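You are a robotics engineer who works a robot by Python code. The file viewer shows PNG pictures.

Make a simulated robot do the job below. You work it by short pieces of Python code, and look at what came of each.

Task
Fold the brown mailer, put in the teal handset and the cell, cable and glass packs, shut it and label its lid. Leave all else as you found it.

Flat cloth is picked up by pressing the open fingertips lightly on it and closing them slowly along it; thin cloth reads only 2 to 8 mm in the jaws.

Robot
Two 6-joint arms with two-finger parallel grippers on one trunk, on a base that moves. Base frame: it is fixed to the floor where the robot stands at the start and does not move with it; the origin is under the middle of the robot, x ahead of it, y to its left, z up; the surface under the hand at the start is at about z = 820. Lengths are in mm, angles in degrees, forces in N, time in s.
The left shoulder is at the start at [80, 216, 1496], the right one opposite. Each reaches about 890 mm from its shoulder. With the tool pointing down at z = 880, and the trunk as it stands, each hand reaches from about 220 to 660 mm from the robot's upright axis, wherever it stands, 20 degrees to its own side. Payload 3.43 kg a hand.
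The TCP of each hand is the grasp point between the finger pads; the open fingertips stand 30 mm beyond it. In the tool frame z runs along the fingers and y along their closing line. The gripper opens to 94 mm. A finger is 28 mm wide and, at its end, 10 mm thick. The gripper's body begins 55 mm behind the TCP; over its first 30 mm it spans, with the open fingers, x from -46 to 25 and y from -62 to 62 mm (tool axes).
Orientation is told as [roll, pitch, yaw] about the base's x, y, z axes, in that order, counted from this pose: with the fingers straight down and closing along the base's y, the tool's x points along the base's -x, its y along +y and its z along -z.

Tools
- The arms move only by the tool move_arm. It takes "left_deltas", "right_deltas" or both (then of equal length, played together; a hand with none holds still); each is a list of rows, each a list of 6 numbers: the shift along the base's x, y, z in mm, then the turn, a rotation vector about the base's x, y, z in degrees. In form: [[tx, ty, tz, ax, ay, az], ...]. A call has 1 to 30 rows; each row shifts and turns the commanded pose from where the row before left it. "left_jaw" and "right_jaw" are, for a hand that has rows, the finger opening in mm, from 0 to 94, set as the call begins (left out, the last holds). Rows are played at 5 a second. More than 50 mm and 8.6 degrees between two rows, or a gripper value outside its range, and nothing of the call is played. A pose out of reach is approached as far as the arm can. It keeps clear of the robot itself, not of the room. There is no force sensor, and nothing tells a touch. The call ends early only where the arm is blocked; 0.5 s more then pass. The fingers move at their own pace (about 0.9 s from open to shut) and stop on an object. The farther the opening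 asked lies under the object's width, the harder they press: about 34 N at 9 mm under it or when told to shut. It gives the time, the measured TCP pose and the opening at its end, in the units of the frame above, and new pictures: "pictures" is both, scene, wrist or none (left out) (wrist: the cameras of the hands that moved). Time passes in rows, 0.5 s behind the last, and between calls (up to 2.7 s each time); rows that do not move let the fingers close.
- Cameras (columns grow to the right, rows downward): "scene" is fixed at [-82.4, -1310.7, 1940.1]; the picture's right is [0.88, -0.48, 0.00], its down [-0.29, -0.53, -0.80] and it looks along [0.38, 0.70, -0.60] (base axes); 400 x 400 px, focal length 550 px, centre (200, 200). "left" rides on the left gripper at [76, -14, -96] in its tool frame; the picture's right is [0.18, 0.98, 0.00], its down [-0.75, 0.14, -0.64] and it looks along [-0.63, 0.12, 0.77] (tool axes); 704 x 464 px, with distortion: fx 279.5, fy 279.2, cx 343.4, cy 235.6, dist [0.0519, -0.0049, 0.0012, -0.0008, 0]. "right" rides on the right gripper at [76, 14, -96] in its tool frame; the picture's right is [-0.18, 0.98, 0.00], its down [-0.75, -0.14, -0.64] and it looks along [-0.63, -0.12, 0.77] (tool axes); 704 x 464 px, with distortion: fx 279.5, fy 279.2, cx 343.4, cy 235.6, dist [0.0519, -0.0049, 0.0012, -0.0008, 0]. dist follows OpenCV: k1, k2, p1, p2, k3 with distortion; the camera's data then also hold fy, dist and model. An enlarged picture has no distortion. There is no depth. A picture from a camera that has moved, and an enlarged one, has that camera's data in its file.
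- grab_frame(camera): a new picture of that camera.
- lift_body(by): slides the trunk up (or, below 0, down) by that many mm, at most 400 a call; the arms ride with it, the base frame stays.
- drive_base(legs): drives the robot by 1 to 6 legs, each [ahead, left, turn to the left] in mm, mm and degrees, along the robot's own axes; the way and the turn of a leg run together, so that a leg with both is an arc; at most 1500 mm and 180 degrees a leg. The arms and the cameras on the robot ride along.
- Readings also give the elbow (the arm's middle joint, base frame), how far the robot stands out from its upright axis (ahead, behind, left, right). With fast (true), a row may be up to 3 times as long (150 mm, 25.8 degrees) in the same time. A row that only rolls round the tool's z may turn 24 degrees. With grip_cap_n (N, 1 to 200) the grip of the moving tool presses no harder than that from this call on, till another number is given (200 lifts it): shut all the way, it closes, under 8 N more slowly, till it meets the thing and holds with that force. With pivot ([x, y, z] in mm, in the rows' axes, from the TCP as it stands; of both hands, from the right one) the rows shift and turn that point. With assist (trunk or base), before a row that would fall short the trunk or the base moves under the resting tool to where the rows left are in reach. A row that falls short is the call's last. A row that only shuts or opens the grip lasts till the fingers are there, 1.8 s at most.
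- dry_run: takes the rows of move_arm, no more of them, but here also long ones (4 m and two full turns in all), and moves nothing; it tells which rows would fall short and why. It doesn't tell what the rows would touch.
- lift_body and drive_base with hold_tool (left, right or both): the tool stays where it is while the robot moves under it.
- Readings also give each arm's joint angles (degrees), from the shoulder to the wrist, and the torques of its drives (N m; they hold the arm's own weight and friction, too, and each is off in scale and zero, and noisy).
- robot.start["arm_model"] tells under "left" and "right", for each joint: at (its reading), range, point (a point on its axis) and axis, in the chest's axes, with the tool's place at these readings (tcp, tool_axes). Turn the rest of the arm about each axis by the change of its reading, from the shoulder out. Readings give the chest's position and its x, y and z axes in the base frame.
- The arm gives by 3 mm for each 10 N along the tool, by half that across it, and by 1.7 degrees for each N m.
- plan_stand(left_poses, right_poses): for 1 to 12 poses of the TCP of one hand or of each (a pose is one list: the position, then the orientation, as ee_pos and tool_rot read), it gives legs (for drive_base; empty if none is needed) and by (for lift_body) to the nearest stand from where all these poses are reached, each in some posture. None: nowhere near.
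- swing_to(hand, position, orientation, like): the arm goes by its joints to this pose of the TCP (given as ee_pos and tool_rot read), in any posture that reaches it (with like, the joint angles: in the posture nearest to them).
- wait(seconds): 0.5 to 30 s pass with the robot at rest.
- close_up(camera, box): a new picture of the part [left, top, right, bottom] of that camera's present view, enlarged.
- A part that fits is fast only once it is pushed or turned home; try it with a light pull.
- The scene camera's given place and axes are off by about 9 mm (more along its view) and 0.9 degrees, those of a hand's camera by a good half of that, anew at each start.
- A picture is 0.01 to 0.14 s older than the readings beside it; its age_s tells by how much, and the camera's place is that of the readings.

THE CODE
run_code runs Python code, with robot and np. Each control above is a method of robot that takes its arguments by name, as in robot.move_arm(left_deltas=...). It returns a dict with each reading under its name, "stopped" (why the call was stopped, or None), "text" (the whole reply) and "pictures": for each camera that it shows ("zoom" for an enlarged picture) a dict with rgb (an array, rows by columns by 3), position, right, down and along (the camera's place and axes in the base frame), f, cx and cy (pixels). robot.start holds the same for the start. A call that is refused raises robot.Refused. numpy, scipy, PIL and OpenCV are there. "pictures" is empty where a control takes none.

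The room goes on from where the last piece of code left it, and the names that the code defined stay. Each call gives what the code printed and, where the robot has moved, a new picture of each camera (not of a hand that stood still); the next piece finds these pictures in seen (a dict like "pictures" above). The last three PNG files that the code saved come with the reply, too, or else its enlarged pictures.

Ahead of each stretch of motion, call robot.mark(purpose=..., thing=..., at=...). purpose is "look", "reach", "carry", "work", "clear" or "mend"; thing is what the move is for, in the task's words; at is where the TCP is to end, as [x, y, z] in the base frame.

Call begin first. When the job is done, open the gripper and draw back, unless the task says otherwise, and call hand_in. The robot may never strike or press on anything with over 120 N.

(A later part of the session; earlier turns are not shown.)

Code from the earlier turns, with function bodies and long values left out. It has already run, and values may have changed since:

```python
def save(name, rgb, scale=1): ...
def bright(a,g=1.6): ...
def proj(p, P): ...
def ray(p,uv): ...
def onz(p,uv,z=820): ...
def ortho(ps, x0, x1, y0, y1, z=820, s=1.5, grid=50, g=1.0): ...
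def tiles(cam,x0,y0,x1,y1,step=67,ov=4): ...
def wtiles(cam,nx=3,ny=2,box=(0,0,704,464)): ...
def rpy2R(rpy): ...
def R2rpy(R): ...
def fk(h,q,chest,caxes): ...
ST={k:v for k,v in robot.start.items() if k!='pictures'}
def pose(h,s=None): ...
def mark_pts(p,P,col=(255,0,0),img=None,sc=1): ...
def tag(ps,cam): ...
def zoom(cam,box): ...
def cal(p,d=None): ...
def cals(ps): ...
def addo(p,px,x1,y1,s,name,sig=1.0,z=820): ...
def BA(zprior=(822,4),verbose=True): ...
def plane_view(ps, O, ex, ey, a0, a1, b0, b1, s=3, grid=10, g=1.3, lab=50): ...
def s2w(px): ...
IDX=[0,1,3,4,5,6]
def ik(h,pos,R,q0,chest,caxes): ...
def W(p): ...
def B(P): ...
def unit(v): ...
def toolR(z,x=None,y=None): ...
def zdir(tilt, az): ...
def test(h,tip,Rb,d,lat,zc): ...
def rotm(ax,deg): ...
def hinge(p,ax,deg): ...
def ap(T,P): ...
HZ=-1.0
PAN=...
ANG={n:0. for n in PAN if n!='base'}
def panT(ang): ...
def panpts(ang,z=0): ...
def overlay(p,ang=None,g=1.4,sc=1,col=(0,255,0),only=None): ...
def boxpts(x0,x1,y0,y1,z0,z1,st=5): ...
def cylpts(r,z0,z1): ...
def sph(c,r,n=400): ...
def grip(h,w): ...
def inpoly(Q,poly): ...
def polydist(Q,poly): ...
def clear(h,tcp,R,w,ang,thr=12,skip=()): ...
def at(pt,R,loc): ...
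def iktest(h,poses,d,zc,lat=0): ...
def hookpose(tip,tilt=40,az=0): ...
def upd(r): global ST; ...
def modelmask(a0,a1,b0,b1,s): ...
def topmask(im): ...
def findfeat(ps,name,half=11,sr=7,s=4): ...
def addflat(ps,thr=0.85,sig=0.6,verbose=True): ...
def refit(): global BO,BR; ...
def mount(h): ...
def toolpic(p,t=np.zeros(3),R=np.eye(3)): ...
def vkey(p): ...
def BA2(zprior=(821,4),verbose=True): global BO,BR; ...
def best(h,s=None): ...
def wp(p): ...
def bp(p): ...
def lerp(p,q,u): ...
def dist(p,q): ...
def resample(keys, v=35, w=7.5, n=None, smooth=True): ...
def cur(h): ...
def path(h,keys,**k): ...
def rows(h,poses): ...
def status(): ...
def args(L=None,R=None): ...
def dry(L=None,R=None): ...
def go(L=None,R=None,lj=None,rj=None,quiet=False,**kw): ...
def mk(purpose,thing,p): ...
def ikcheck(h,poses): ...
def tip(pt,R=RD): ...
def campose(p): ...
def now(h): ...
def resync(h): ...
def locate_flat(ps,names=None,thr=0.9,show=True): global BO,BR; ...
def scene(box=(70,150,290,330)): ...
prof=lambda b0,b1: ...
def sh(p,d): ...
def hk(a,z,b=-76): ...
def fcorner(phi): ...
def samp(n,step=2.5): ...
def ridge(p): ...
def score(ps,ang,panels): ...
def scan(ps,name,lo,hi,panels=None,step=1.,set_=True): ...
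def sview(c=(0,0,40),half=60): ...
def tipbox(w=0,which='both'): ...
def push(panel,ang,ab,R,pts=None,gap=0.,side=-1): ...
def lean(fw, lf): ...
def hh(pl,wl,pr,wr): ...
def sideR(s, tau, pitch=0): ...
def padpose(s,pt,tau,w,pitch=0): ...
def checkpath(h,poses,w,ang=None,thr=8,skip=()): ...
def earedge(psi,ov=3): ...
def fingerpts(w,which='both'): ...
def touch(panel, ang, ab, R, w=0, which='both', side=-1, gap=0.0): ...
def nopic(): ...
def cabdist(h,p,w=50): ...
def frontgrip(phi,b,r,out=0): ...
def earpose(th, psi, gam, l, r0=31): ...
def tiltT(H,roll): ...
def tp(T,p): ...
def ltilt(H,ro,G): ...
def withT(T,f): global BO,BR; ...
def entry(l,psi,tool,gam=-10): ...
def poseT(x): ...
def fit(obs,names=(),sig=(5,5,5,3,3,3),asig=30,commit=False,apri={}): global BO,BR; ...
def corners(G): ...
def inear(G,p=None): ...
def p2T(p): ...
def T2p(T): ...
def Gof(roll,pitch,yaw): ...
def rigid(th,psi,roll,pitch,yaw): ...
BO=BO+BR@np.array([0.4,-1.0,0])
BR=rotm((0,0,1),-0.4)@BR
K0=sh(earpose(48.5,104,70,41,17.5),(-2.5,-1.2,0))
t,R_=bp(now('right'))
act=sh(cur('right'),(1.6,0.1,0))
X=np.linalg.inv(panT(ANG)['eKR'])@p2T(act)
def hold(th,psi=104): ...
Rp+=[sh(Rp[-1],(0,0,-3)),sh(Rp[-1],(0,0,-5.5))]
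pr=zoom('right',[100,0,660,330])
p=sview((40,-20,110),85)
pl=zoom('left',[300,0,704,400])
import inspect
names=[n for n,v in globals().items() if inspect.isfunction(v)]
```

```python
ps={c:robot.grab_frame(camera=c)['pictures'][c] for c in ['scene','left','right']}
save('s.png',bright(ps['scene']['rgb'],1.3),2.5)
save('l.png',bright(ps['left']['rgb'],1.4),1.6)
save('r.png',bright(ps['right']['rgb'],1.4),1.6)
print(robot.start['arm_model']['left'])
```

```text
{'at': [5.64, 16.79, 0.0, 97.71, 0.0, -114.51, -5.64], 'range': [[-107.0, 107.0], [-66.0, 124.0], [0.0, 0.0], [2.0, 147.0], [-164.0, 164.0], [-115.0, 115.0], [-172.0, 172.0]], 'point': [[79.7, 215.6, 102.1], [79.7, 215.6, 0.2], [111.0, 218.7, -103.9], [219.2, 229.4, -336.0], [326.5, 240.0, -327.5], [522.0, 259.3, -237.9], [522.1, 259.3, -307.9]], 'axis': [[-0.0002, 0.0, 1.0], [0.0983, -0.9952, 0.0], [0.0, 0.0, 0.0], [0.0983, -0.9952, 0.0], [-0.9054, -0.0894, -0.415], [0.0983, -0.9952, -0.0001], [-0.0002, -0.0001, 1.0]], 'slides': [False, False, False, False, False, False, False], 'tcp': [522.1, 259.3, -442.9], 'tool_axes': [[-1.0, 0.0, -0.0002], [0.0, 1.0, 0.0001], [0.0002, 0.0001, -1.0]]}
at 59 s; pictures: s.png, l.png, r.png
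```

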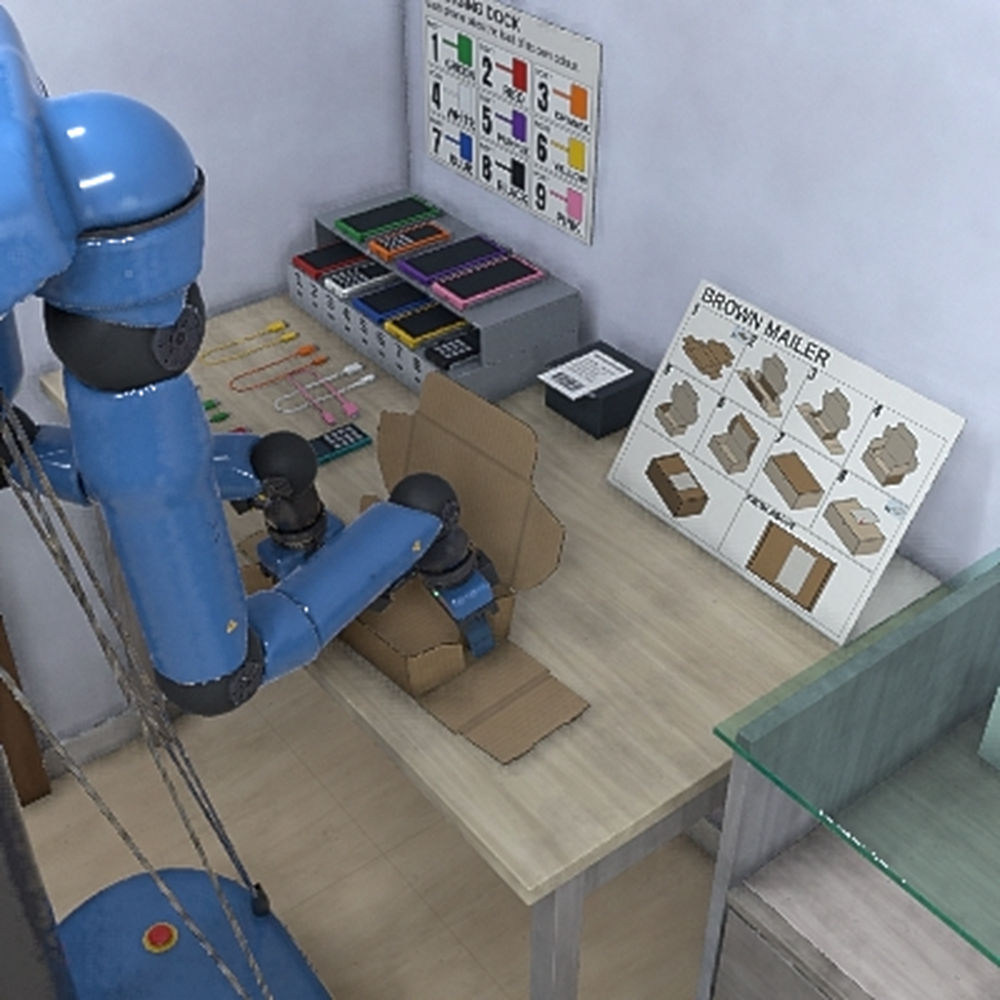

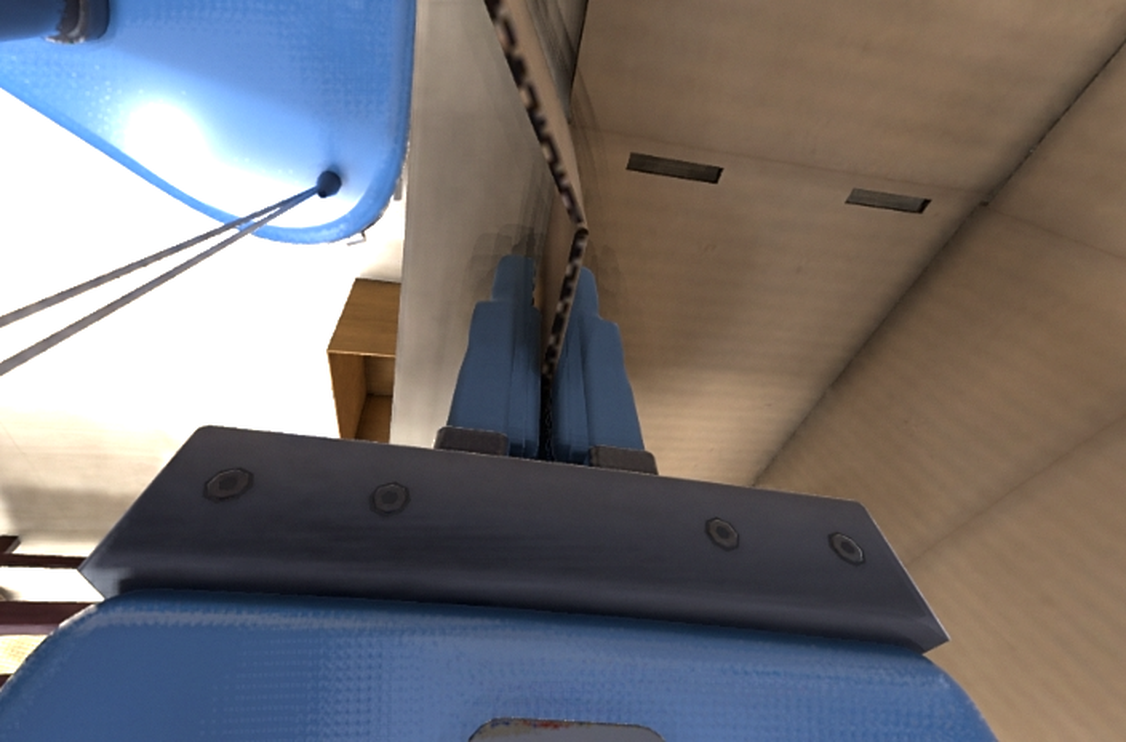

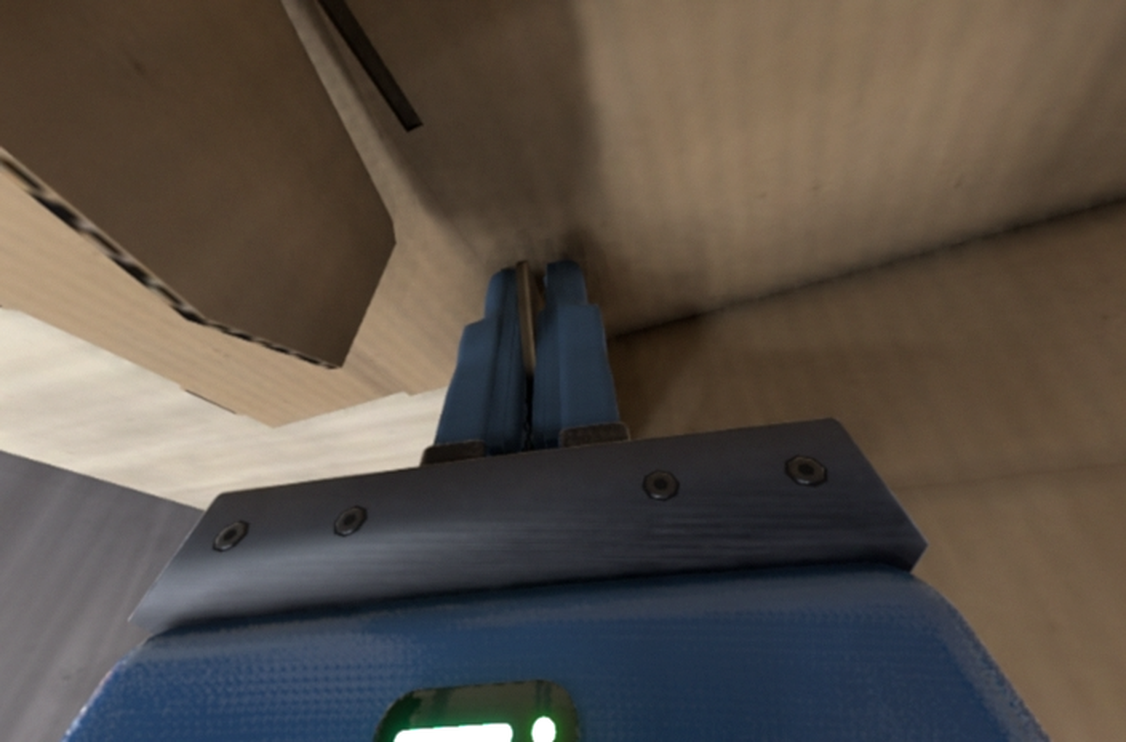

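```python
print(HZ); 
for k,v in PAN.items(): print(k,v)
print({k:(v.min(0).round(),v.max(0).round()) for k,v in grip('left',0).items()})
print(ST['left_joint angles'],ST['right_joint angles'],IDX)
print(list(ST.keys()))
```

```text
-1.0
base (None, None, None, [(-71.5, -113.3), (-71.5, 113.3), (71.5, 113.3), (71.5, -113.3)])
F ('base', (-71.5, 0), (0, 1, 0), [(-71.5, -110.3), (-139.7, -110.3), (-139.7, 110.3), (-71.5, 110.3)])
K ('base', (71.5, 0), (0, -1, 0), [(71.5, -110.3), (139.7, -110.3), (139.7, 110.3), (71.5, 110.3)])
lid ('K', (139.7, 0), (0, -1, 0), [(139.7, -102.3), (279.5, -102.3), (279.5, 102.3), (139.7, 102.3)])
tuck ('lid', (279.5, 0), (0, -1, 0), [(279.5, -97.5), (322, -97.5), (335, -92), (341.5, -78), (341.5, 78), (335, 92), (322, 97.5), (279.5, 97.5)])
eFL ('F', (0, 110.3), (1, 0, 0), [(-75, 110.3), (-75, 173.5), (-79, 177.5), (-121.5, 177.5), (-135, 152), (-137.5, 110.3)])
eKL ('K', (0, 110.3), (1, 0, 0), [(75, 110.3), (75, 173.5), (79, 177.5), (121.5, 177.5), (135, 152), (137.5, 110.3)])
oL ('base', (0, 113.3), (1, 0, 0), [(-73, 113.3), (-73, 181.5), (73, 181.5), (73, 113.3)])
sL ('oL', (0, 181.5), (1, 0, 0), [(-69, 181.5), (-69, 188), (69, 188), (69, 181.5)])
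iL ('sL', (0, 188), (1, 0, 0), [(-69, 188), (-66, 254.3), (-51, 254.3), (-49, 257.3), (-26, 257.3), (-24, 254.3), (24, 254.3), (26, 257.3), (49, 257.3), (51, 254.3), (66, 254.3), (69, 188)])
fL ('lid', (0, 102.3), (1, 0, 0), [(142.5, 102.3), (144, 111), (149, 121), (157, 131), (168, 140), (201.5, 161.3), (252, 161.3), (273, 102.3)])
eFR ('F', (0, -110.3), (-1, 0, 0), [(-75, -110.3), (-75, -173.5), (-79, -177.5), (-121.5, -177.5), (-135, -152), (-137.5, -110.3)])
eKR ('K', (0, -110.3), (-1, 0, 0), [(75, -110.3), (75, -173.5), (79, -177.5), (121.5, -177.5), (135, -152), (137.5, -110.3)])
oR ('base', (0, -113.3), (-1, 0, 0), [(-73, -113.3), (-73, -181.5), (73, -181.5), (73, -113.3)])
sR ('oR', (0, -181.5), (-1, 0, 0), [(-69, -181.5), (-69, -188), (69, -188), (69, -181.5)])
iR ('sR', (0, -188), (-1, 0, 0), [(-69, -188), (-66, -254.3), (-51, -254.3), (-49, -257.3), (-26, -257.3), (-24, -254.3), (24, -254.3), (26, -257.3), (49, -257.3), (51, -254.3), (66, -254.3), (69, -188)])
fR ('lid', (0, -102.3), (-1, 0, 0), [(142.5, -102.3), (144, -111), (149, -121), (157, -131), (168, -140), (201.5, -161.3), (252, -161.3), (273, -102.3)])
{'f-': (array([-15., -15., -60.]), array([15.,  0., 30.])), 'f+': (array([-15.,   0., -60.]), array([15., 15., 30.])), 'body': (array([ -46.,  -52., -170.]), array([ 38.,  52., -55.])), 'cam': (array([  35.,  -40., -131.]), array([109.,   8., -83.])), 'wrist': (array([ -48.,  -48., -253.]), array([  48.,   48., -157.]))}
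[-38.9, -11.2, 0.0, 106.1, -5.3, -90.6, -43.5] [-20.7, -2.4, 0.0, 94.5, -8.7, -78.3, 26.3] [0, 1, 3, 4, 5, 6]
['stopped', 'text', 't', 'left_ee_pos', 'left_tool_rot', 'left_gripper_width', 'left_joint angles', 'left_joint torques', 'left_elbow', 'right_ee_pos', 'right_tool_rot', 'right_gripper_width', 'right_joint angles', 'right_joint torques', 'right_elbow', "right joints allow a turn about the tool's z of", 'trunk travel left (down, up)', 'robot x, y, heading', 'stands out', 'chest position', 'chest axes']
at 59 s; pictures: none, as the robot has not moved
```

```python
LB=np.array([2.5,2.2,0])   # steady offset of the left hand
def Rl(fw,lf,yaw):  # camera azimuth yaw (90 = left, 180 = toward me); tool points forward by fw, leftward by lf
    z=unit((np.tan(np.radians(fw)),np.tan(np.radians(lf)),-1)); return toolR(z,x=(np.cos(np.radians(yaw)),np.sin(np.radians(yaw)),0))
wA=52
specA=[(-37,83,7,4),(-15,85,6,0),(10,88,4,0),(35,89,2,0),(60,88,0,0),(85,84,0,0),(110,80,-1,0),(135,76,-3,0),(160,72,-5,0)]
keysA=[];angA=[]
for e,F_,fw,gap in specA:
    a_={'eFL':e,'F':F_}; k=touch('eFL',a_,(-71.5-17,110.3+46),Rl(fw,0,90),wA,'f-',-1,gap); keysA.append(k); angA.append(a_)
    print(e,k[0].round(1),clear('left',*k,wA,{**ANG,**a_},thr=10))
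print(cur('left')[0], cur('left')[1].round(2))
specB=[(0,0,-42,95,10),(0,0,-42,95,0),(25,0,-42,105,0),(50,2,-40,120,0),(75,5,-36,138,0),(100,8,-30,155,0),(130,10,-22,170,0),(158,10,-15,180,0)]
keysB=[];angB=[]
for e,fw,lf,yw,gap in specB:
    a_={'eKL':e,'eFL':80,'F':81}; k=touch('eKL',a_,(71.5+22,110.3+48),Rl(fw,lf,yw),0,'both',-1,gap); keysB.append(k); angB.append(a_)
    print(e,k[0].round(1),clear('left',*k,0,{**ANG,**a_},thr=16),hh(k,0,cur('right'),7))
ikcheck('left',resample([cur('left')]+keysA+keysB))
```

```text
-37 [-88.2 136.2  44.3] {'f-/eFL': 4.0}
-15 [-66.2 152.3  47.2] {'f-/eFL': 0.0}
10 [-43.5 157.1  48.1] {'f-/eFL': 0.0}
35 [-26.4 155.6  47.3] {'f-/eFL': 0.0}
60 [ -9.9 148.2  47.1] {'f-/eFL': 0.0}
85 [  1.8 131.   50.5] {'f-/eFL': -0.0}
110 [  5.3 110.3  53.7] {'f-/eFL': 0.0}
135 [-1.7 87.9 54.1] {'f-/eFL': -0.0}
160 [-19.3  70.5  50.2] {'f-/eFL': -0.0}
[-79.06509876  62.68163185  42.65712298] [[ 0.01  0.99  0.12]
 [ 1.   -0.01 -0.  ]
 [ 0.    0.12 -0.99]]
0 [106.8 178.4  36.3] {'f-/table': 6.7, 'f-/eKL': 9.8, 'f+/table': 5.9} 213.5
0 [ 97.1 178.4  38.4] {'f-/table': 8.8, 'f-/eKL': 0.0, 'f+/table': 8.0, 'f+/eKL': 14.9} 209.9
25 [ 68.4 179.7  44.4] {'f-/table': 15.3, 'f-/eKL': -0.0, 'f+/table': 13.1, 'f+/eKL': 11.2} 200.9
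50 [ 47.1 170.   49.5] {'f-/eKL': 0.0, 'f+/eKL': 9.1, 'f+/oL': 15.4} 186.5
75 [ 31.9 152.8  53.7] {'f-/eKL': 0.0, 'f+/eKL': 8.2} 169.2
100 [ 23.8 130.8  56.6] {'f-/eKL': 0.0, 'f+/eKL': 7.3} 148.3
130 [ 25.3 102.6  57.7] {'f-/eKL': -0.0, 'f+/eKL': 5.6} 111.8
158 [39.  79.4 55.9] {'f-/eKL': 0.0, 'f+/eKL': 3.1} 80.1
left 25 rows; least margin (np.float64(15.3), 6, array([ -24.,   -0.,   97.,    3., -100.,  -57.])) max joint step 12.3 end [-17.  -4. 100.   9. -81.  27.]
at 59 s; pictures: none, as the robot has not moved
```

```python
kA=[sh(k,-LB*0.7) for k in keysA]
c=cur('left')
L=[c]+resample([c,sh(c,(-3,35,1))]+kA,v=26,w=7.5)
print(len(L)); mk('work','left front ear of the mailer',L[-1])
r=go(L=L,lj=wA)
pl=robot.grab_frame(camera='left')['pictures']['left']; pl['cam']='left'
ANG.update({'eFL':158,'F':74})
save('l.png',overlay(pl,sc=1.6,only=['F','eFL','base','K','eKL']))
z=sview((-40,60,40),55); save('s.png',bright(z['rgb'],1.4))
```

```text
11
left cmd [-21.   69.   50.2] err [3.4 2.1 0.7] fk err [3.  1.  0.2] rot [-0.   0.1  0.4] jaw 52.4 q [ -26.    0.   96.    3. -101.  -54.] tq [-0.48 10.31  5.8   0.23  0.01 -0.07]
right cmd [  26.9 -100.2   27. ] err [2.2 1.  5.5] fk err [2.2 0.1 6.1] rot [-0.8  1.9  0.4] jaw 6.7 q [-21.  -2.  95.  -9. -78.  26.] tq [-0.75  2.39  3.38  0.52  0.8   0.29]
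t 63.0 chest [-16.0, -194.5, 1440.3] stopped None
at 63 s; pictures: scene, left, l.png, s.png
```

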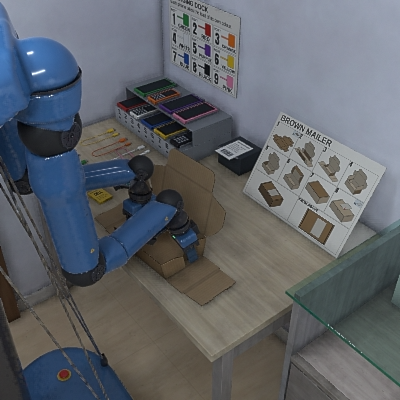

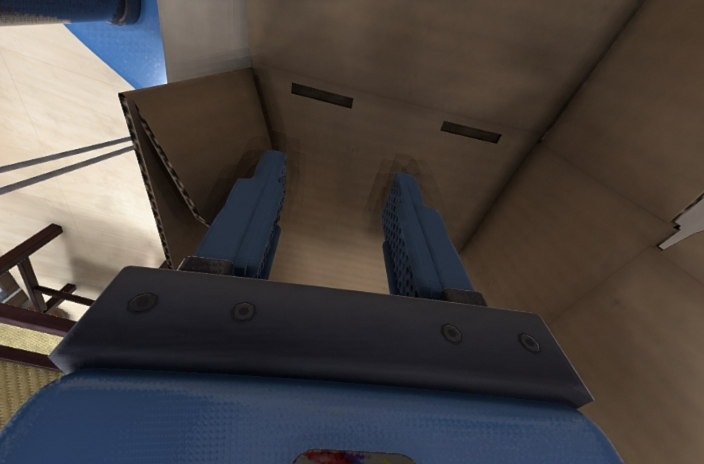

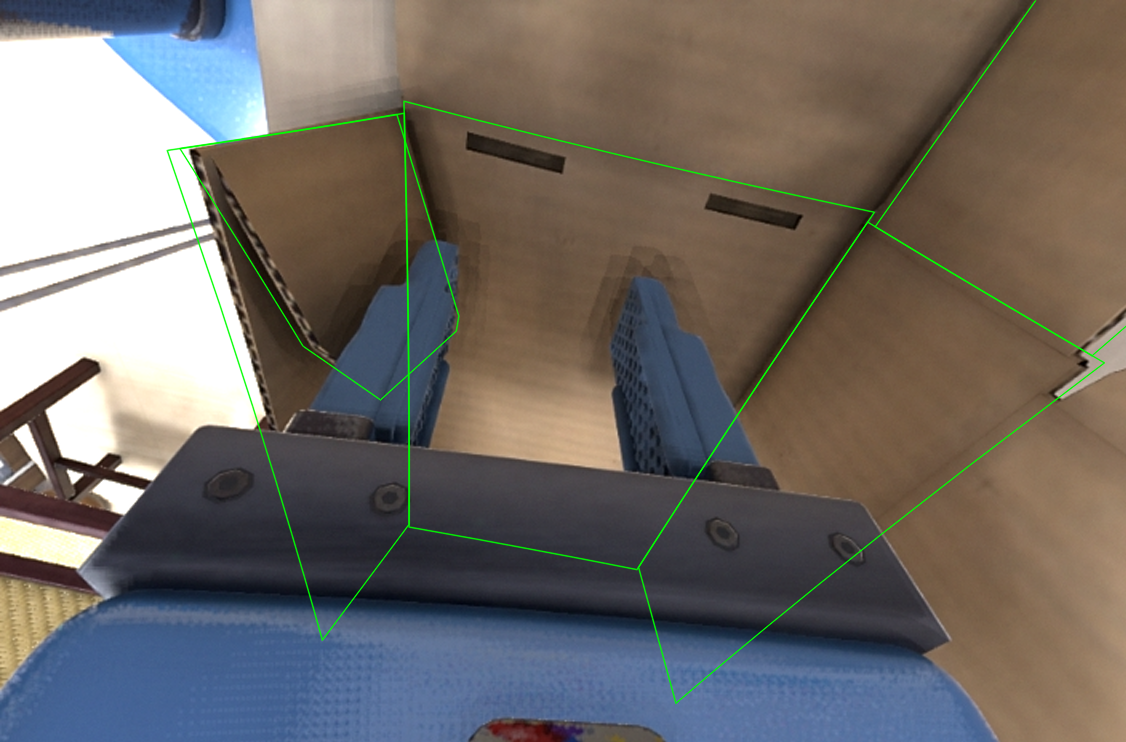

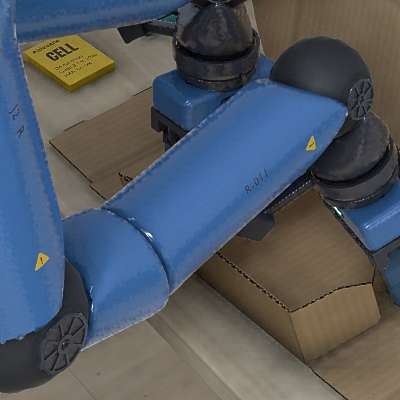

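```python
scan([pl],'F',65,90,panels=['F']); scan([pl],'eFL',140,175); scan([pl],'K',70,90,panels=['K','eKL'])
specB=[(0,0,-42,95,12,28),(0,0,-42,95,0,27),(25,0,-42,105,0,24),(50,2,-40,120,0,22),(75,5,-36,138,0,20),(100,8,-30,155,0,20),(130,10,-22,170,0,20),(161,10,-15,180,0,20)]
keysB=[];angB=[]
for e,fw,lf,yw,gap,r_ in specB:
    a_={'eKL':e,'eFL':80,'F':81}; k=touch('eKL',a_,(71.5+r_,110.3+48),Rl(fw,lf,yw),0,'both',-1,gap); keysB.append(k); angB.append(a_)
c=cur('left')
via=[tip((12,88,24),Rl(-2,-6,90)),tip((30,140,26),Rl(0,-20,90)),tip((42,196,27),Rl(0,-34,92)),tip((78,212,28),Rl(0,-42,95)),tip((103,195,28),Rl(0,-42,95))]
P1=resample([c]+via+[keysB[0]],v=34,w=8)
print(len(P1))
ws=[52,52,35,15]+[0]*(len(P1)-4)
for p,w_ in zip(P1,ws): print(p[0].round(),w_,clear('left',*p,w_,{**ANG,'eFL':80,'F':81},thr=12))
ikcheck('left',P1+resample(keysB,v=24))
```

```text
F [(79.0, 3.72), (65.0, 2.1)]
eFL [(160.0, 3.88), (172.0, 2.61)]
K [(81.0, 4.01), (75.0, 3.61), (89.0, 3.33)]
9
[ 3. 87. 53.] 52 {}
[ 19. 111.  54.] 52 {'f-/eFL': -1.0}
[ 27. 140.  54.] 35 {'f-/eFL': 7.0, 'body/fL': 9.3}
[ 34. 170.  53.] 15 {}
[ 40. 199.  52.] 0 {}
[ 57. 221.  51.] 0 {}
[ 83. 225.  50.] 0 {}
[101. 207.  49.] 0 {}
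[107. 178.  44.] 0 {'f-/eKL': 11.7}
left 22 rows; least margin (np.float64(17.9), 0, array([-20.,  -1.,  98.,   6., -97., -60.])) max joint step 11.7 end [-17.  -4.  99.   9. -80.  27.]
at 63 s; pictures: none, as the robot has not moved
```

```python
via=[tip((24,80,24),Rl(0,-4,90)),tip((32,135,26),Rl(0,-20,90)),tip((42,194,27),Rl(0,-34,92)),tip((78,210,28),Rl(0,-42,95)),tip((103,193,28),Rl(0,-42,95))]
ANG['K']=79
keysB=[]
for e,fw,lf,yw,gap,r_ in specB:
    a_={'eKL':e,'eFL':80,'F':81}; keysB.append(sh(touch('eKL',a_,(71.5+r_,110.3+48),Rl(fw,lf,yw),0,'both',-1,gap),-LB*0.8))
P1=resample([c]+via+[keysB[0]],v=34,w=8); P2=resample(keysB,v=24,w=8)
checkpath('left',P1,[40,20,5]+[0]*(len(P1)-3),{'eFL':80,'F':81},thr=12)
mk('work','left back ear of the mailer',P2[-1])
r=go(L=P1+P2,lj=0)
pl=robot.grab_frame(camera='left')['pictures']['left']; pl['cam']='left'
ANG.update({'eFL':80,'F':81,'eKL':158})
scan([pl],'K',65,90,panels=['K','lid']); scan([pl],'eKL',135,175)
save('l.png',overlay(pl,sc=1.6,only=['F','eFL','base','K','eKL','lid']))
z=sview((0,60,40),55); save('s.png',bright(z['rgb'],1.4))
```

```text
left near: {'body/fL': (8.4, 3), 'f-/eKL': (9.5, 8)}
left cmd [38.2 76.  53. ] err [1.9 1.2 0.7] fk err [1.9 0.3 1.2] rot [ 0.2 -0.1  0.2] jaw 0.0 q [-17.  -4. 100.   9. -80.  27.] tq [ 0.28  8.65  6.62  0.35  0.43 -0.09]
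right cmd [  26.9 -100.2   27. ] err [2.2 1.3 5.5] fk err [1.2 0.  5.4] rot [-0.7  1.9  0.3] jaw 6.7 q [-21.  -2.  95.  -9. -78.  26.] tq [-0.22  4.11  2.23  0.23  0.94  0.3 ]
t 67.6 chest [-15.8, -194.9, 1440.3] stopped None
K [(73.0, 5.99)]
eKL [(135.0, 2.93), (155.0, 2.7), (144.0, 2.4)]
at 68 s; pictures: scene, left, l.png, s.png
```

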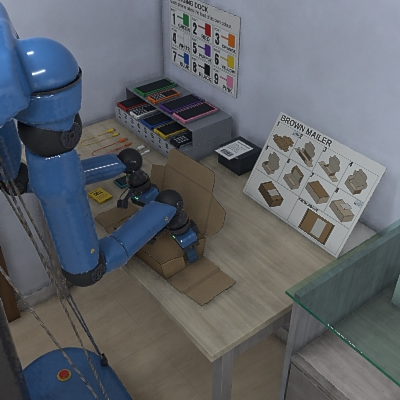

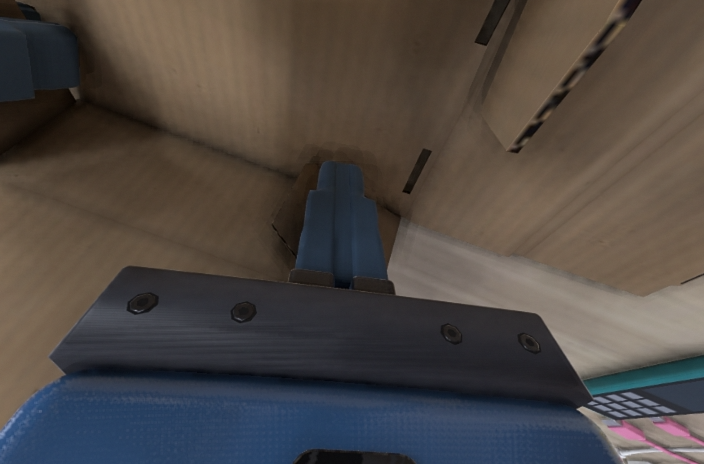

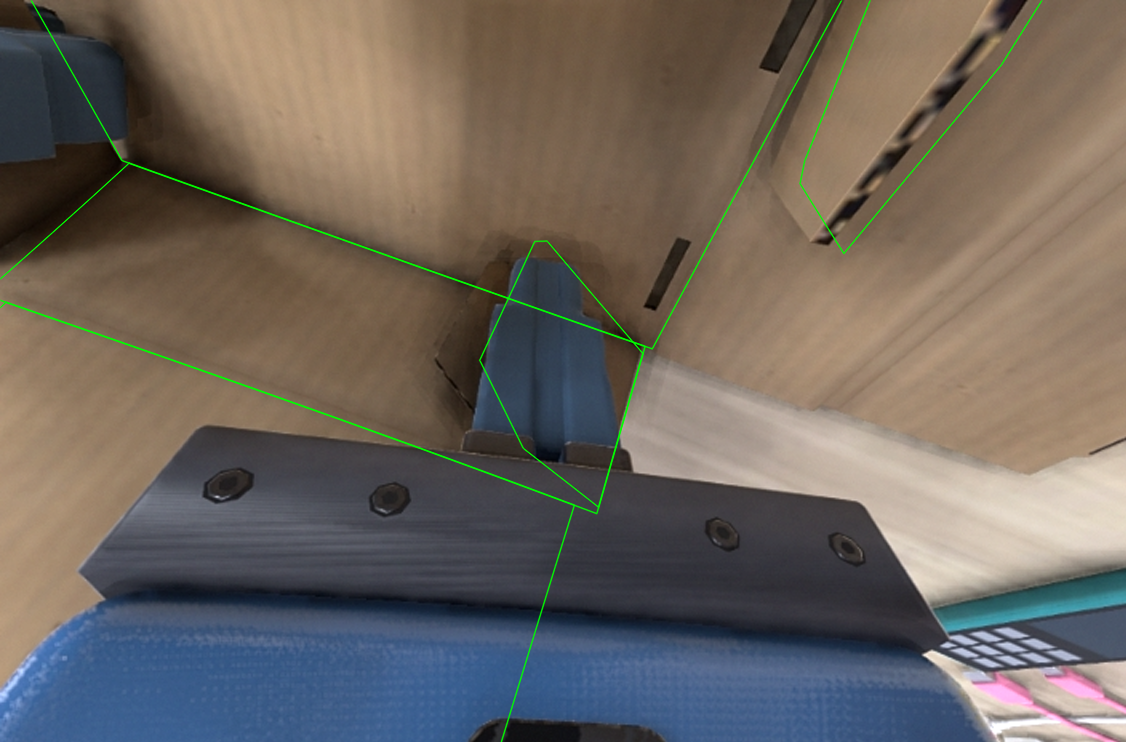

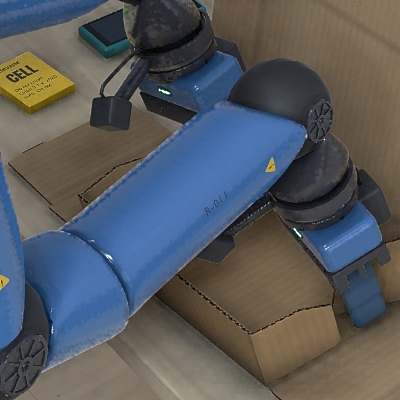

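```python
ANG.update({'eKL':155,'K':74})
obs=[(pl,1.6,(437,360),'eKL',(121.5,177.5)),(pl,1.6,(822,242),'eFL',(-121.5,177.5)),(pl,1.6,(128,163),'base',(71.5,-110.3,0)),(pl,1.6,(598,510),'K',(139.7,110.3)),
     (pl,1.6,(651,307),'base',(50,106.7,0)),(pl,1.6,(684,240),'base',(25,106.7,0)),(pl,1.6,(770,70),'base',(-25,106.7,0))]
G=fit(obs,['eKL','eFL','F','K'],sig=(3,3,1,.5,.5,1),apri={'F':4})
save('l.png',overlay(pl,sc=1.6,only=['F','eFL','base','K','eKL','lid','oL','iL']))
z=zoom('left',[380,60,704,380]); save('s.png',bright(z['rgb'],1.4))
```

```text
pose [ 1.4 -0.3 -0.8  0.1  0.  -0.4] {'eKL': 159.0, 'eFL': 84.6, 'F': 76.1, 'K': 79.9} res [0.2 0.3 0.4 0.5 0.4 3.3 1.5]
at 68 s; pictures: l.png, s.png
```

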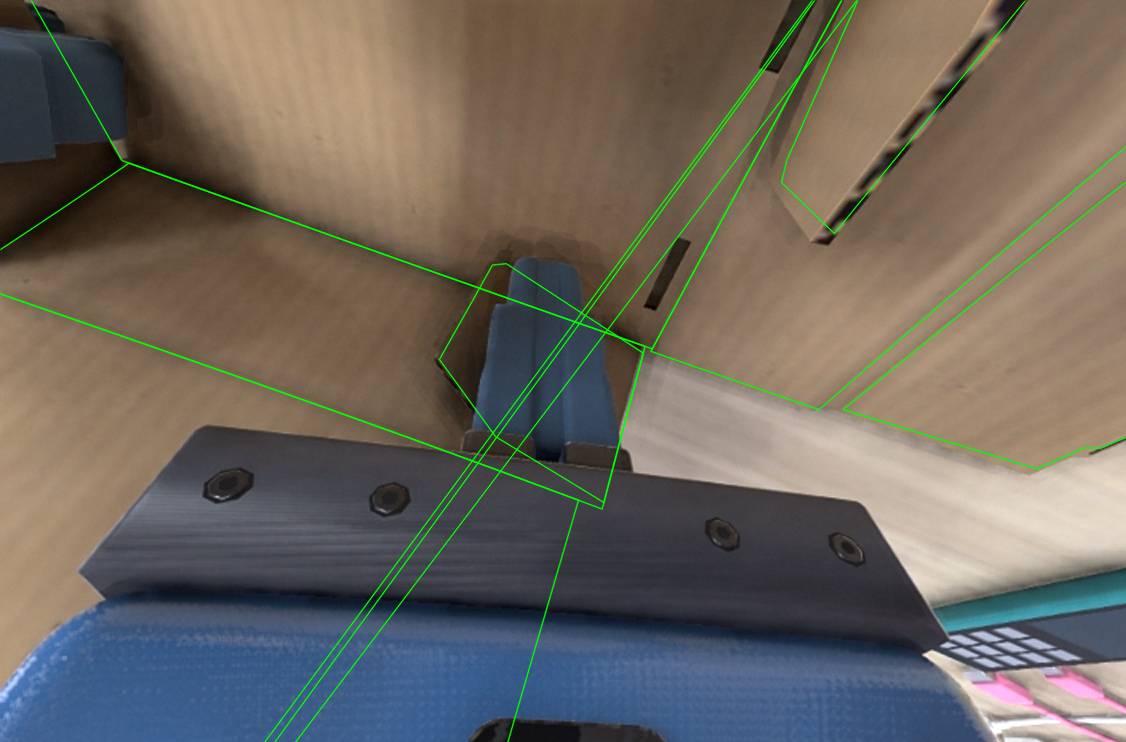

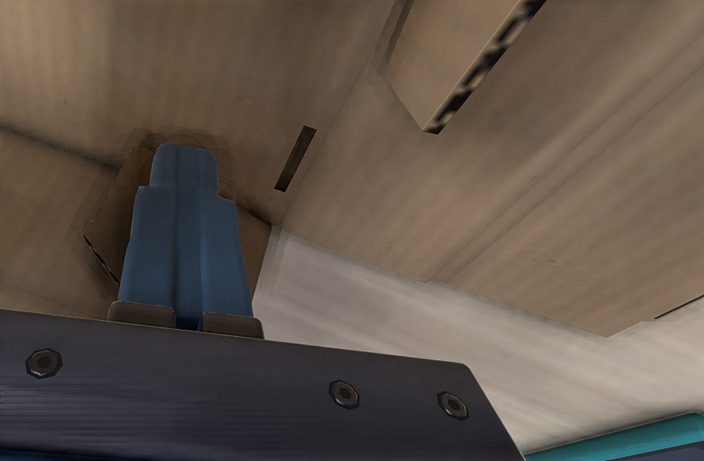

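```python
ANG.update({'eKL':81,'eFL':83,'F':78,'K':79})
def rollT(deg,s=1): return hinge((0,-s*113.3,-2),(1,0,0),s*deg)   # lifts side s
def sang(s,th,ph,p1=None):
    n='L' if s>0 else 'R'; p1=ph/2 if p1 is None else p1
    return {'o'+n:th,'s'+n:p1,'i'+n:ph-p1}
def curl(s,th,ph,d,tau,w,a=0,pitch=0):
    n='L' if s>0 else 'R'
    return touch('i'+n,sang(s,th,ph),(a,s*(188+d)),sideR(s,tau,pitch),w,'f-' if s>0 else 'f+',-1,0)
def rep(h,s,p,w,ang):
    lo=p[0]+p[1]@np.array([0,s*w/2,30]); up=p[0]+p[1]@np.array([0,-s*w/2,30])
    print({k:round(v) for k,v in ang.items()},'tcp',p[0].round(),'lo',lo[1:].round(),'r',round(np.hypot(s*lo[1]-113.3,lo[2]+1)),'up',up[1:].round(),clear(h,*p,w,{**ANG,**ang},thr=9))
for th,ph,d,tau,w in [(20,18,40,58,20),(35,28,40,62,50),(47,42,40,65,50),(54,58,40,65,50),(53,72,40,65,50),(52,80,40,64,50),(65,80,40,51,50),(78,80,40,38,50),(90,80,40,26,50),(90,95,42,16,50),(90,110,46,6,50),(90,120,50,0,50)]:
    p=curl(1,th,ph,d,tau,w); rep('left',1,p,w,sang(1,th,ph))
c=cur('left')
T1=[tip((22,88,48),sideR(1,18,7)),tip((4,115,84),sideR(1,26,3)),tip((0,180,92),sideR(1,38)),tip((0,255,75),sideR(1,50)),tip((0,280,40),sideR(1,55)),tip((0,272,18),sideR(1,55))]
L=path('left',T1,v=36,w=8)
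ikcheck('left',L+resample([L[-1],tip((0,238,18),sideR(1,55))]+[curl(1,*x) for x in [(20,18,40,58,20),(35,28,40,62,50),(47,42,40,65,50),(54,58,40,65,50),(52,80,40,64,50),(90,80,40,26,50),(90,120,50,0,50)]]))
cr=cur('right'); ikcheck('right',[tp(rollT(x),cr) for x in (3,6,10)])
checkpath('left',L,0,thr=10)
```

```text
{'oL': 20, 'sL': 9, 'iL': 9} tcp [  0. 252.  49.] lo [232.  24.] r 121 up [221.  41.] {'f-/iL': 0.0}
{'oL': 35, 'sL': 14, 'iL': 14} tcp [  0. 237.  64.] lo [222.  28.] r 112 up [198.  72.] {'f-/iL': 0.0}
{'oL': 47, 'sL': 21, 'iL': 21} tcp [  0. 206.  80.] lo [189.  45.] r 89 up [168.  90.] {'f-/iL': 0.0}
{'oL': 54, 'sL': 29, 'iL': 29} tcp [  0. 180.  84.] lo [164.  48.] r 70 up [142.  94.] {'f-/iL': 0.0}
{'oL': 53, 'sL': 36, 'iL': 36} tcp [  0. 173.  79.] lo [156.  44.] r 62 up [135.  89.] {'f-/iL': 0.0, 'f+/oL': 6.3, 'f+/sL': 8.5}
{'oL': 52, 'sL': 40, 'iL': 40} tcp [  0. 170.  77.] lo [154.  41.] r 59 up [132.  86.] {'f-/iL': 0.0, 'f+/oL': 5.3, 'f+/sL': 9.0}
{'oL': 65, 'sL': 40, 'iL': 40} tcp [  0. 151.  88.] lo [144.  49.] r 59 up [112.  88.] {'f-/iL': 0.0, 'f+/oL': 5.3, 'f+/sL': 9.0}
{'oL': 78, 'sL': 40, 'iL': 40} tcp [  0. 130.  94.] lo [132.  55.] r 59 up [92. 86.] {'f-/iL': -0.0, 'f+/oL': 5.3, 'f+/sL': 9.0}
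{'oL': 90, 'sL': 40, 'iL': 40} tcp [  0. 110.  95.] lo [120.  57.] r 59 up [75. 79.] {'f-/iL': 0.0, 'f+/eFL': 1.0, 'f+/eKL': 0.7, 'f+/oL': 5.3, 'f+/sL': 9.0}
{'oL': 90, 'sL': 48, 'iL': 48} tcp [  0. 104.  91.] lo [119.  56.] r 57 up [71. 69.] {'f-/iL': 0.0, 'f+/eFL': 0.5, 'f+/eKL': 0.6, 'f+/oL': 5.0, 'f+/sL': 8.0}
{'oL': 90, 'sL': 55, 'iL': 55} tcp [ 0. 97. 85.] lo [118.  52.] r 54 up [69. 58.] {'f-/iL': 0.0, 'f+/eFL': -0.3, 'f+/eKL': -0.1, 'f+/oL': 4.1, 'f+/sL': 5.7}
{'oL': 90, 'sL': 60, 'iL': 60} tcp [ 0. 93. 78.] lo [118.  48.] r 50 up [68. 48.] {'f-/iL': 0.0, 'f+/eFL': -0.2, 'f+/eKL': -0.8, 'f+/oL': 3.3, 'f+/sL': 3.4, 'f+/iL': 9.0}
left 22 rows; least margin (np.float64(3.0), 6, array([  37.,   -3.,   94.,   46., -112.,  -18.])) max joint step 10.1 end [ -23.   -2.  103.    0. -102.   32.]
right 3 rows; least margin (np.float64(40.6), 0, array([-19.,  -4.,  95.,  -5., -74.,  25.])) max joint step 4.8 end [-14.  -5.  96.   3. -74.  20.]
left near: {'f+/eKL': (4.9, 1)}
at 68 s; pictures: none, as the robot has not moved
```

```python
from scipy.optimize import brentq
def lowgap(s,p,w,th):
    n='L' if s>0 else 'R'; T=panT({'o'+n:th})['o'+n]
    P=ap(np.linalg.inv(T),fingerpts(w,'f+' if s>0 else 'f-')@p[1].T+p[0])
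    m=(s*P[:,1]<181.5); return (HZ-1-P[m,2]).min() if m.any() else 99
def both(s,th,ph,d,w,**k):
    tau=brentq(lambda t: lowgap(s,curl(s,th,ph,d,t,w,**k),w,th),-15,90,xtol=.05); return tau,curl(s,th,ph,d,tau,w,**k)
def qlist(h,poses):
    q=ST[h+'_joint angles']
    for p in poses:
        t,R=wp(p); q,e,m=ik(h,t,R,q,np.array(ST['chest position']),ST['chest axes']); print(p[0].round(),q[IDX].round(),round(m,1),round(e,1))
w_=56
for th,ph,d in [(52,75,42),(52,82,42),(52,88,42),(90,82,42),(90,95,44),(90,110,48),(90,118,52)]:
    tau,p=both(1,th,ph,d,w_); print('tau',round(tau,1),end=' '); rep('left',1,p,w_,{**sang(1,th,ph),'eFL':90,'eKL':90})
qlist('left',L[-4:]+[tip((0,238,18),sideR(1,55))]+[curl(1,*x) for x in [(20,18,42,58,20),(35,28,42,62,56),(47,42,42,66,56),(54,58,42,68,56),(52,80,42,68,56)]])
```

```text
tau 80.9 {'oL': 52, 'sL': 38, 'iL': 38, 'eFL': 90, 'eKL': 90} tcp [  0. 168.  67.] lo [142.  35.] r 46 up [134.  90.] {'f-/iL': 0.0, 'f+/oL': -0.0}
tau 78.6 {'oL': 52, 'sL': 41, 'iL': 41, 'eFL': 90, 'eKL': 90} tcp [  0. 164.  66.] lo [141.  32.] r 43 up [129.  87.] {'f-/iL': 0.0, 'f+/oL': -0.0}
tau 77.1 {'oL': 52, 'sL': 44, 'iL': 44, 'eFL': 90, 'eKL': 90} tcp [  0. 162.  64.] lo [139.  30.] r 40 up [126.  84.] {'f-/iL': 0.0, 'f+/oL': 0.0}
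tau 40.6 {'oL': 90, 'sL': 41, 'iL': 41, 'eFL': 90, 'eKL': 90} tcp [  0. 113.  83.] lo [114.  42.] r 43 up [72. 78.] {'f-/iL': 0.0, 'f+/eFL': 3.0, 'f+/eKL': 3.0, 'f+/oL': -0.0}
tau 35.0 {'oL': 90, 'sL': 48, 'iL': 48, 'eFL': 90, 'eKL': 90} tcp [  0. 109.  78.] lo [114.  37.] r 38 up [68. 69.] {'f-/iL': 0.0, 'f+/eFL': 3.0, 'f+/eKL': 3.0, 'f+/oL': -0.0}
tau 29.5 {'oL': 90, 'sL': 55, 'iL': 55, 'eFL': 90, 'eKL': 90} tcp [  0. 105.  69.] lo [114.  29.] r 30 up [66. 57.] {'f-/iL': 0.0, 'f+/eFL': 3.0, 'f+/eKL': 3.0, 'f+/oL': 0.0}
tau 25.9 {'oL': 90, 'sL': 59, 'iL': 59, 'eFL': 90, 'eKL': 90} tcp [  0. 102.  63.] lo [114.  24.] r 25 up [64. 48.] {'f-/iL': -0.0, 'f+/eFL': 3.0, 'f+/eKL': 3.0, 'f+/oL': 0.0}
[  0. 245. 103.] [  30.   -6.  102.   44. -109.  -12.] 5.8 0.0
[  0. 276.  91.] [  37.   -3.   94.   46. -112.  -18.] 3.0 0.0
[  0. 296.  66.] [  41.   -0.   85.   47. -112.  -25.] 3.3 0.0
[  0. 297.  35.] [  42.    2.   76.   46. -108.  -30.] 6.8 0.0
[  0. 263.  35.] [  37.   -1.   79.   48. -105.  -27.] 10.1 0.0
[  0. 253.  50.] [  36.   -2.   81.   52. -107.  -25.] 8.4 0.0
[  0. 239.  63.] [  35.   -2.   81.   56. -107.  -23.] 7.6 0.0
[  0. 207.  79.] [  31.   -4.   84.   61. -106.  -19.] 9.3 0.0
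[  0. 180.  81.] [  27.   -5.   84.   64. -102.  -17.] 12.8 0.0
[  0. 169.  73.] [  25.   -5.   83.   65. -100.  -18.] 15.1 0.0
at 68 s; pictures: none, as the robot has not moved
```

```python
R0=cur('right')
T1=[tip((20,86,50),sideR(1,18,7)),tip((2,112,86),sideR(1,26,4)),tip((-2,178,94),sideR(1,37,3)),tip((-2,253,80),sideR(1,48,3)),tip((-2,280,45),sideR(1,54,2)),tip((-2,272,19),sideR(1,55))]
L=path('left',T1,v=36,w=8); n=len(L); print(n)
rolls=[0]*(n-4)+[2,5,8,10]
Rr=[tp(rollT(x),R0) for x in rolls]
for p,x in zip(L,rolls): print(x,p[0].round(),clear('left',*tp(np.linalg.inv(rollT(x)),p),0,ANG,thr=14))
ikcheck('left',L)
mk('reach','left side wall of the mailer',L[-1])
r=go(L=L,R=Rr)
pl=robot.grab_frame(camera='left')['pictures']['left']; pl['cam']='left'
save('l.png',withT(rollT(10),lambda: overlay(pl,sc=1.6,only=['F','eFL','base','K','eKL','oL','iL'])))
z=sview((0,100,40),60); save('s.png',bright(z['rgb'],1.4))
```

```text
9
0 [20. 94. 76.] {'f+/eKL': 9.8}
0 [  6. 115. 100.] {'f+/eFL': 13.4, 'f+/eKL': 8.6}
0 [ -0. 143. 114.] {}
0 [ -2. 178. 116.] {}
0 [ -3. 212. 114.] {}
2 [ -3. 246. 107.] {}
5 [ -3. 277.  93.] {}
8 [ -3. 296.  68.] {'f-/table': -3.0, 'f+/table': -11.7, 'body/table': -7.1}
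10 [ -2. 297.  36.] {'f-/table': -46.2, 'f+/table': -55.3, 'body/table': -57.4, 'cam/table': 2.3, 'wrist/table': 5.3}
left 9 rows; least margin (np.float64(3.7), 7, array([  41.,   -1.,   87.,   47., -111.,  -26.])) max joint step 10.4 end [  42.    1.   76.   46. -109.  -30.]
left cmd [ -2.  296.6  36.2] err [3.  0.8 1.2] fk err [2.9 2.3 1.9] rot [-0.3  0.2  0.4] jaw 0.0 q [  42.    2.   76.   47. -108.  -30.] tq [-0.58  9.75  5.12  0.77 -0.55 -0.02]
right cmd [  26.9 -105.4   28.9] err [1.9 0.6 6.4] fk err [2.6 0.5 7.1] rot [-1.   1.7  0.6] jaw 6.8 q [-14.  -3.  96.   2. -77.  20.] tq [-1.03  3.86  3.32  0.69  1.23  0.29]
t 69.9 chest [-16.6, -194.1, 1441.2] stopped None
at 70 s; pictures: scene, right, left, l.png, s.png
```

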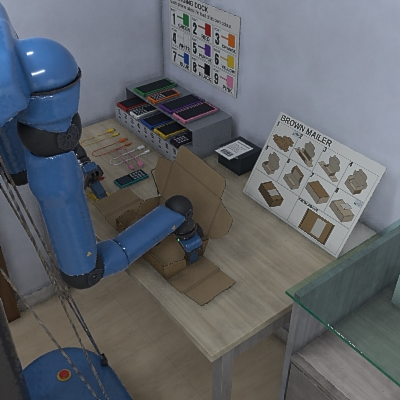

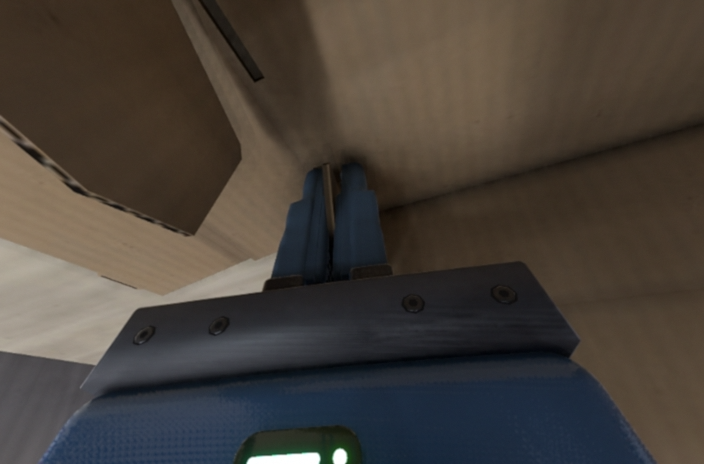

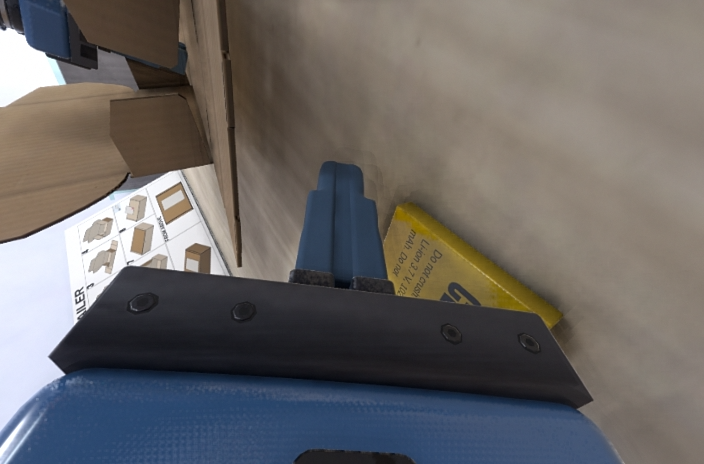

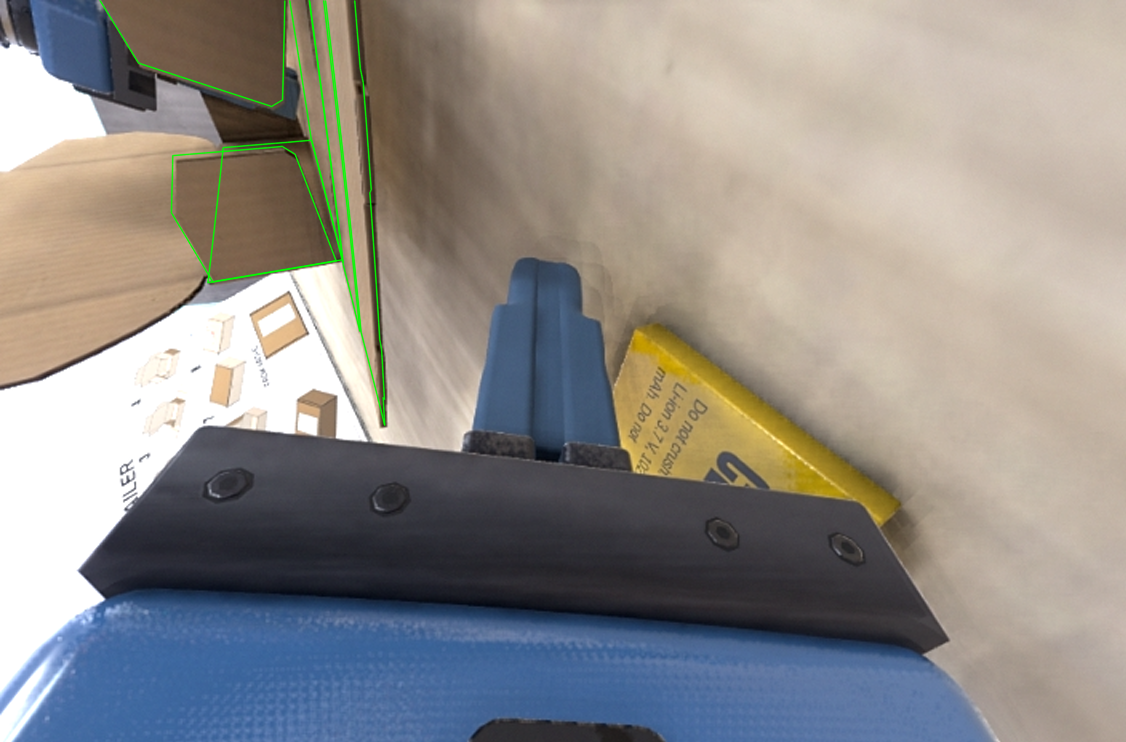

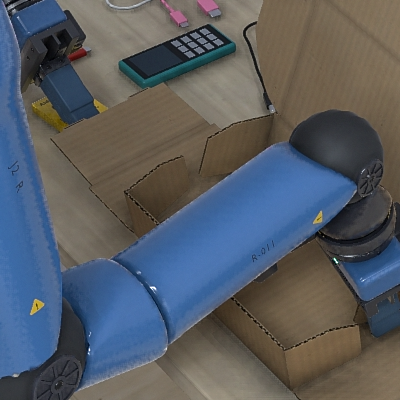

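```python
pcell1=pl
k1=tip((-2,224,20),sideR(1,56)); k2=sh(curl(1,24,20,42,58,0),-LB*[1,.6,0]-[0,0,1])
print(k2[0],clear('left',*tp(np.linalg.inv(rollT(10)),k1),0,ANG,thr=14))
L=resample([cur('left'),k1],n=2)+resample([k1,k2],n=3)
rolls=[10,10,7,3,0]; Rr=[tp(rollT(x),R0) for x in rolls]
mk('work','left side wall of the mailer',L[-1])
r=go(L=L,R=Rr)
pl=robot.grab_frame(camera='left')['pictures']['left']; pl['cam']='left'
ANG.update(sang(1,24,20))
save('l.png',overlay(pl,sc=1.6,only=['F','eFL','base','K','eKL','oL','iL']))
z=sview((0,100,40),60); save('s.png',bright(z['rgb'],1.4))
```

```text
[ -2.5        242.06790572  65.96973964] {'f-/table': -36.9, 'f+/table': -46.0, 'body/table': -49.8, 'cam/table': 9.5, 'wrist/table': 10.9}
left cmd [ -2.5 242.1  66. ] err [3.  1.9 1.8] fk err [2.6 2.2 0.6] rot [0.3 0.3 0.2] jaw 0.0 q [  35.   -3.   86.   53. -107.  -21.] tq [-0.53  8.4   5.66  1.34 -0.47 -0.02]
right cmd [  26.9 -100.2   27. ] err [1.4 0.4 7.1] fk err [2.1 0.1 6.1] rot [-0.2  1.6  0.2] jaw 6.7 q [-20.  -3.  95.  -8. -78.  26.] tq [-1.31  4.06  2.72  0.42  0.68  0.26]
t 71.3 chest [-15.1, -194.3, 1440.4] stopped None
at 71 s; pictures: scene, right, left, l.png, s.png
```

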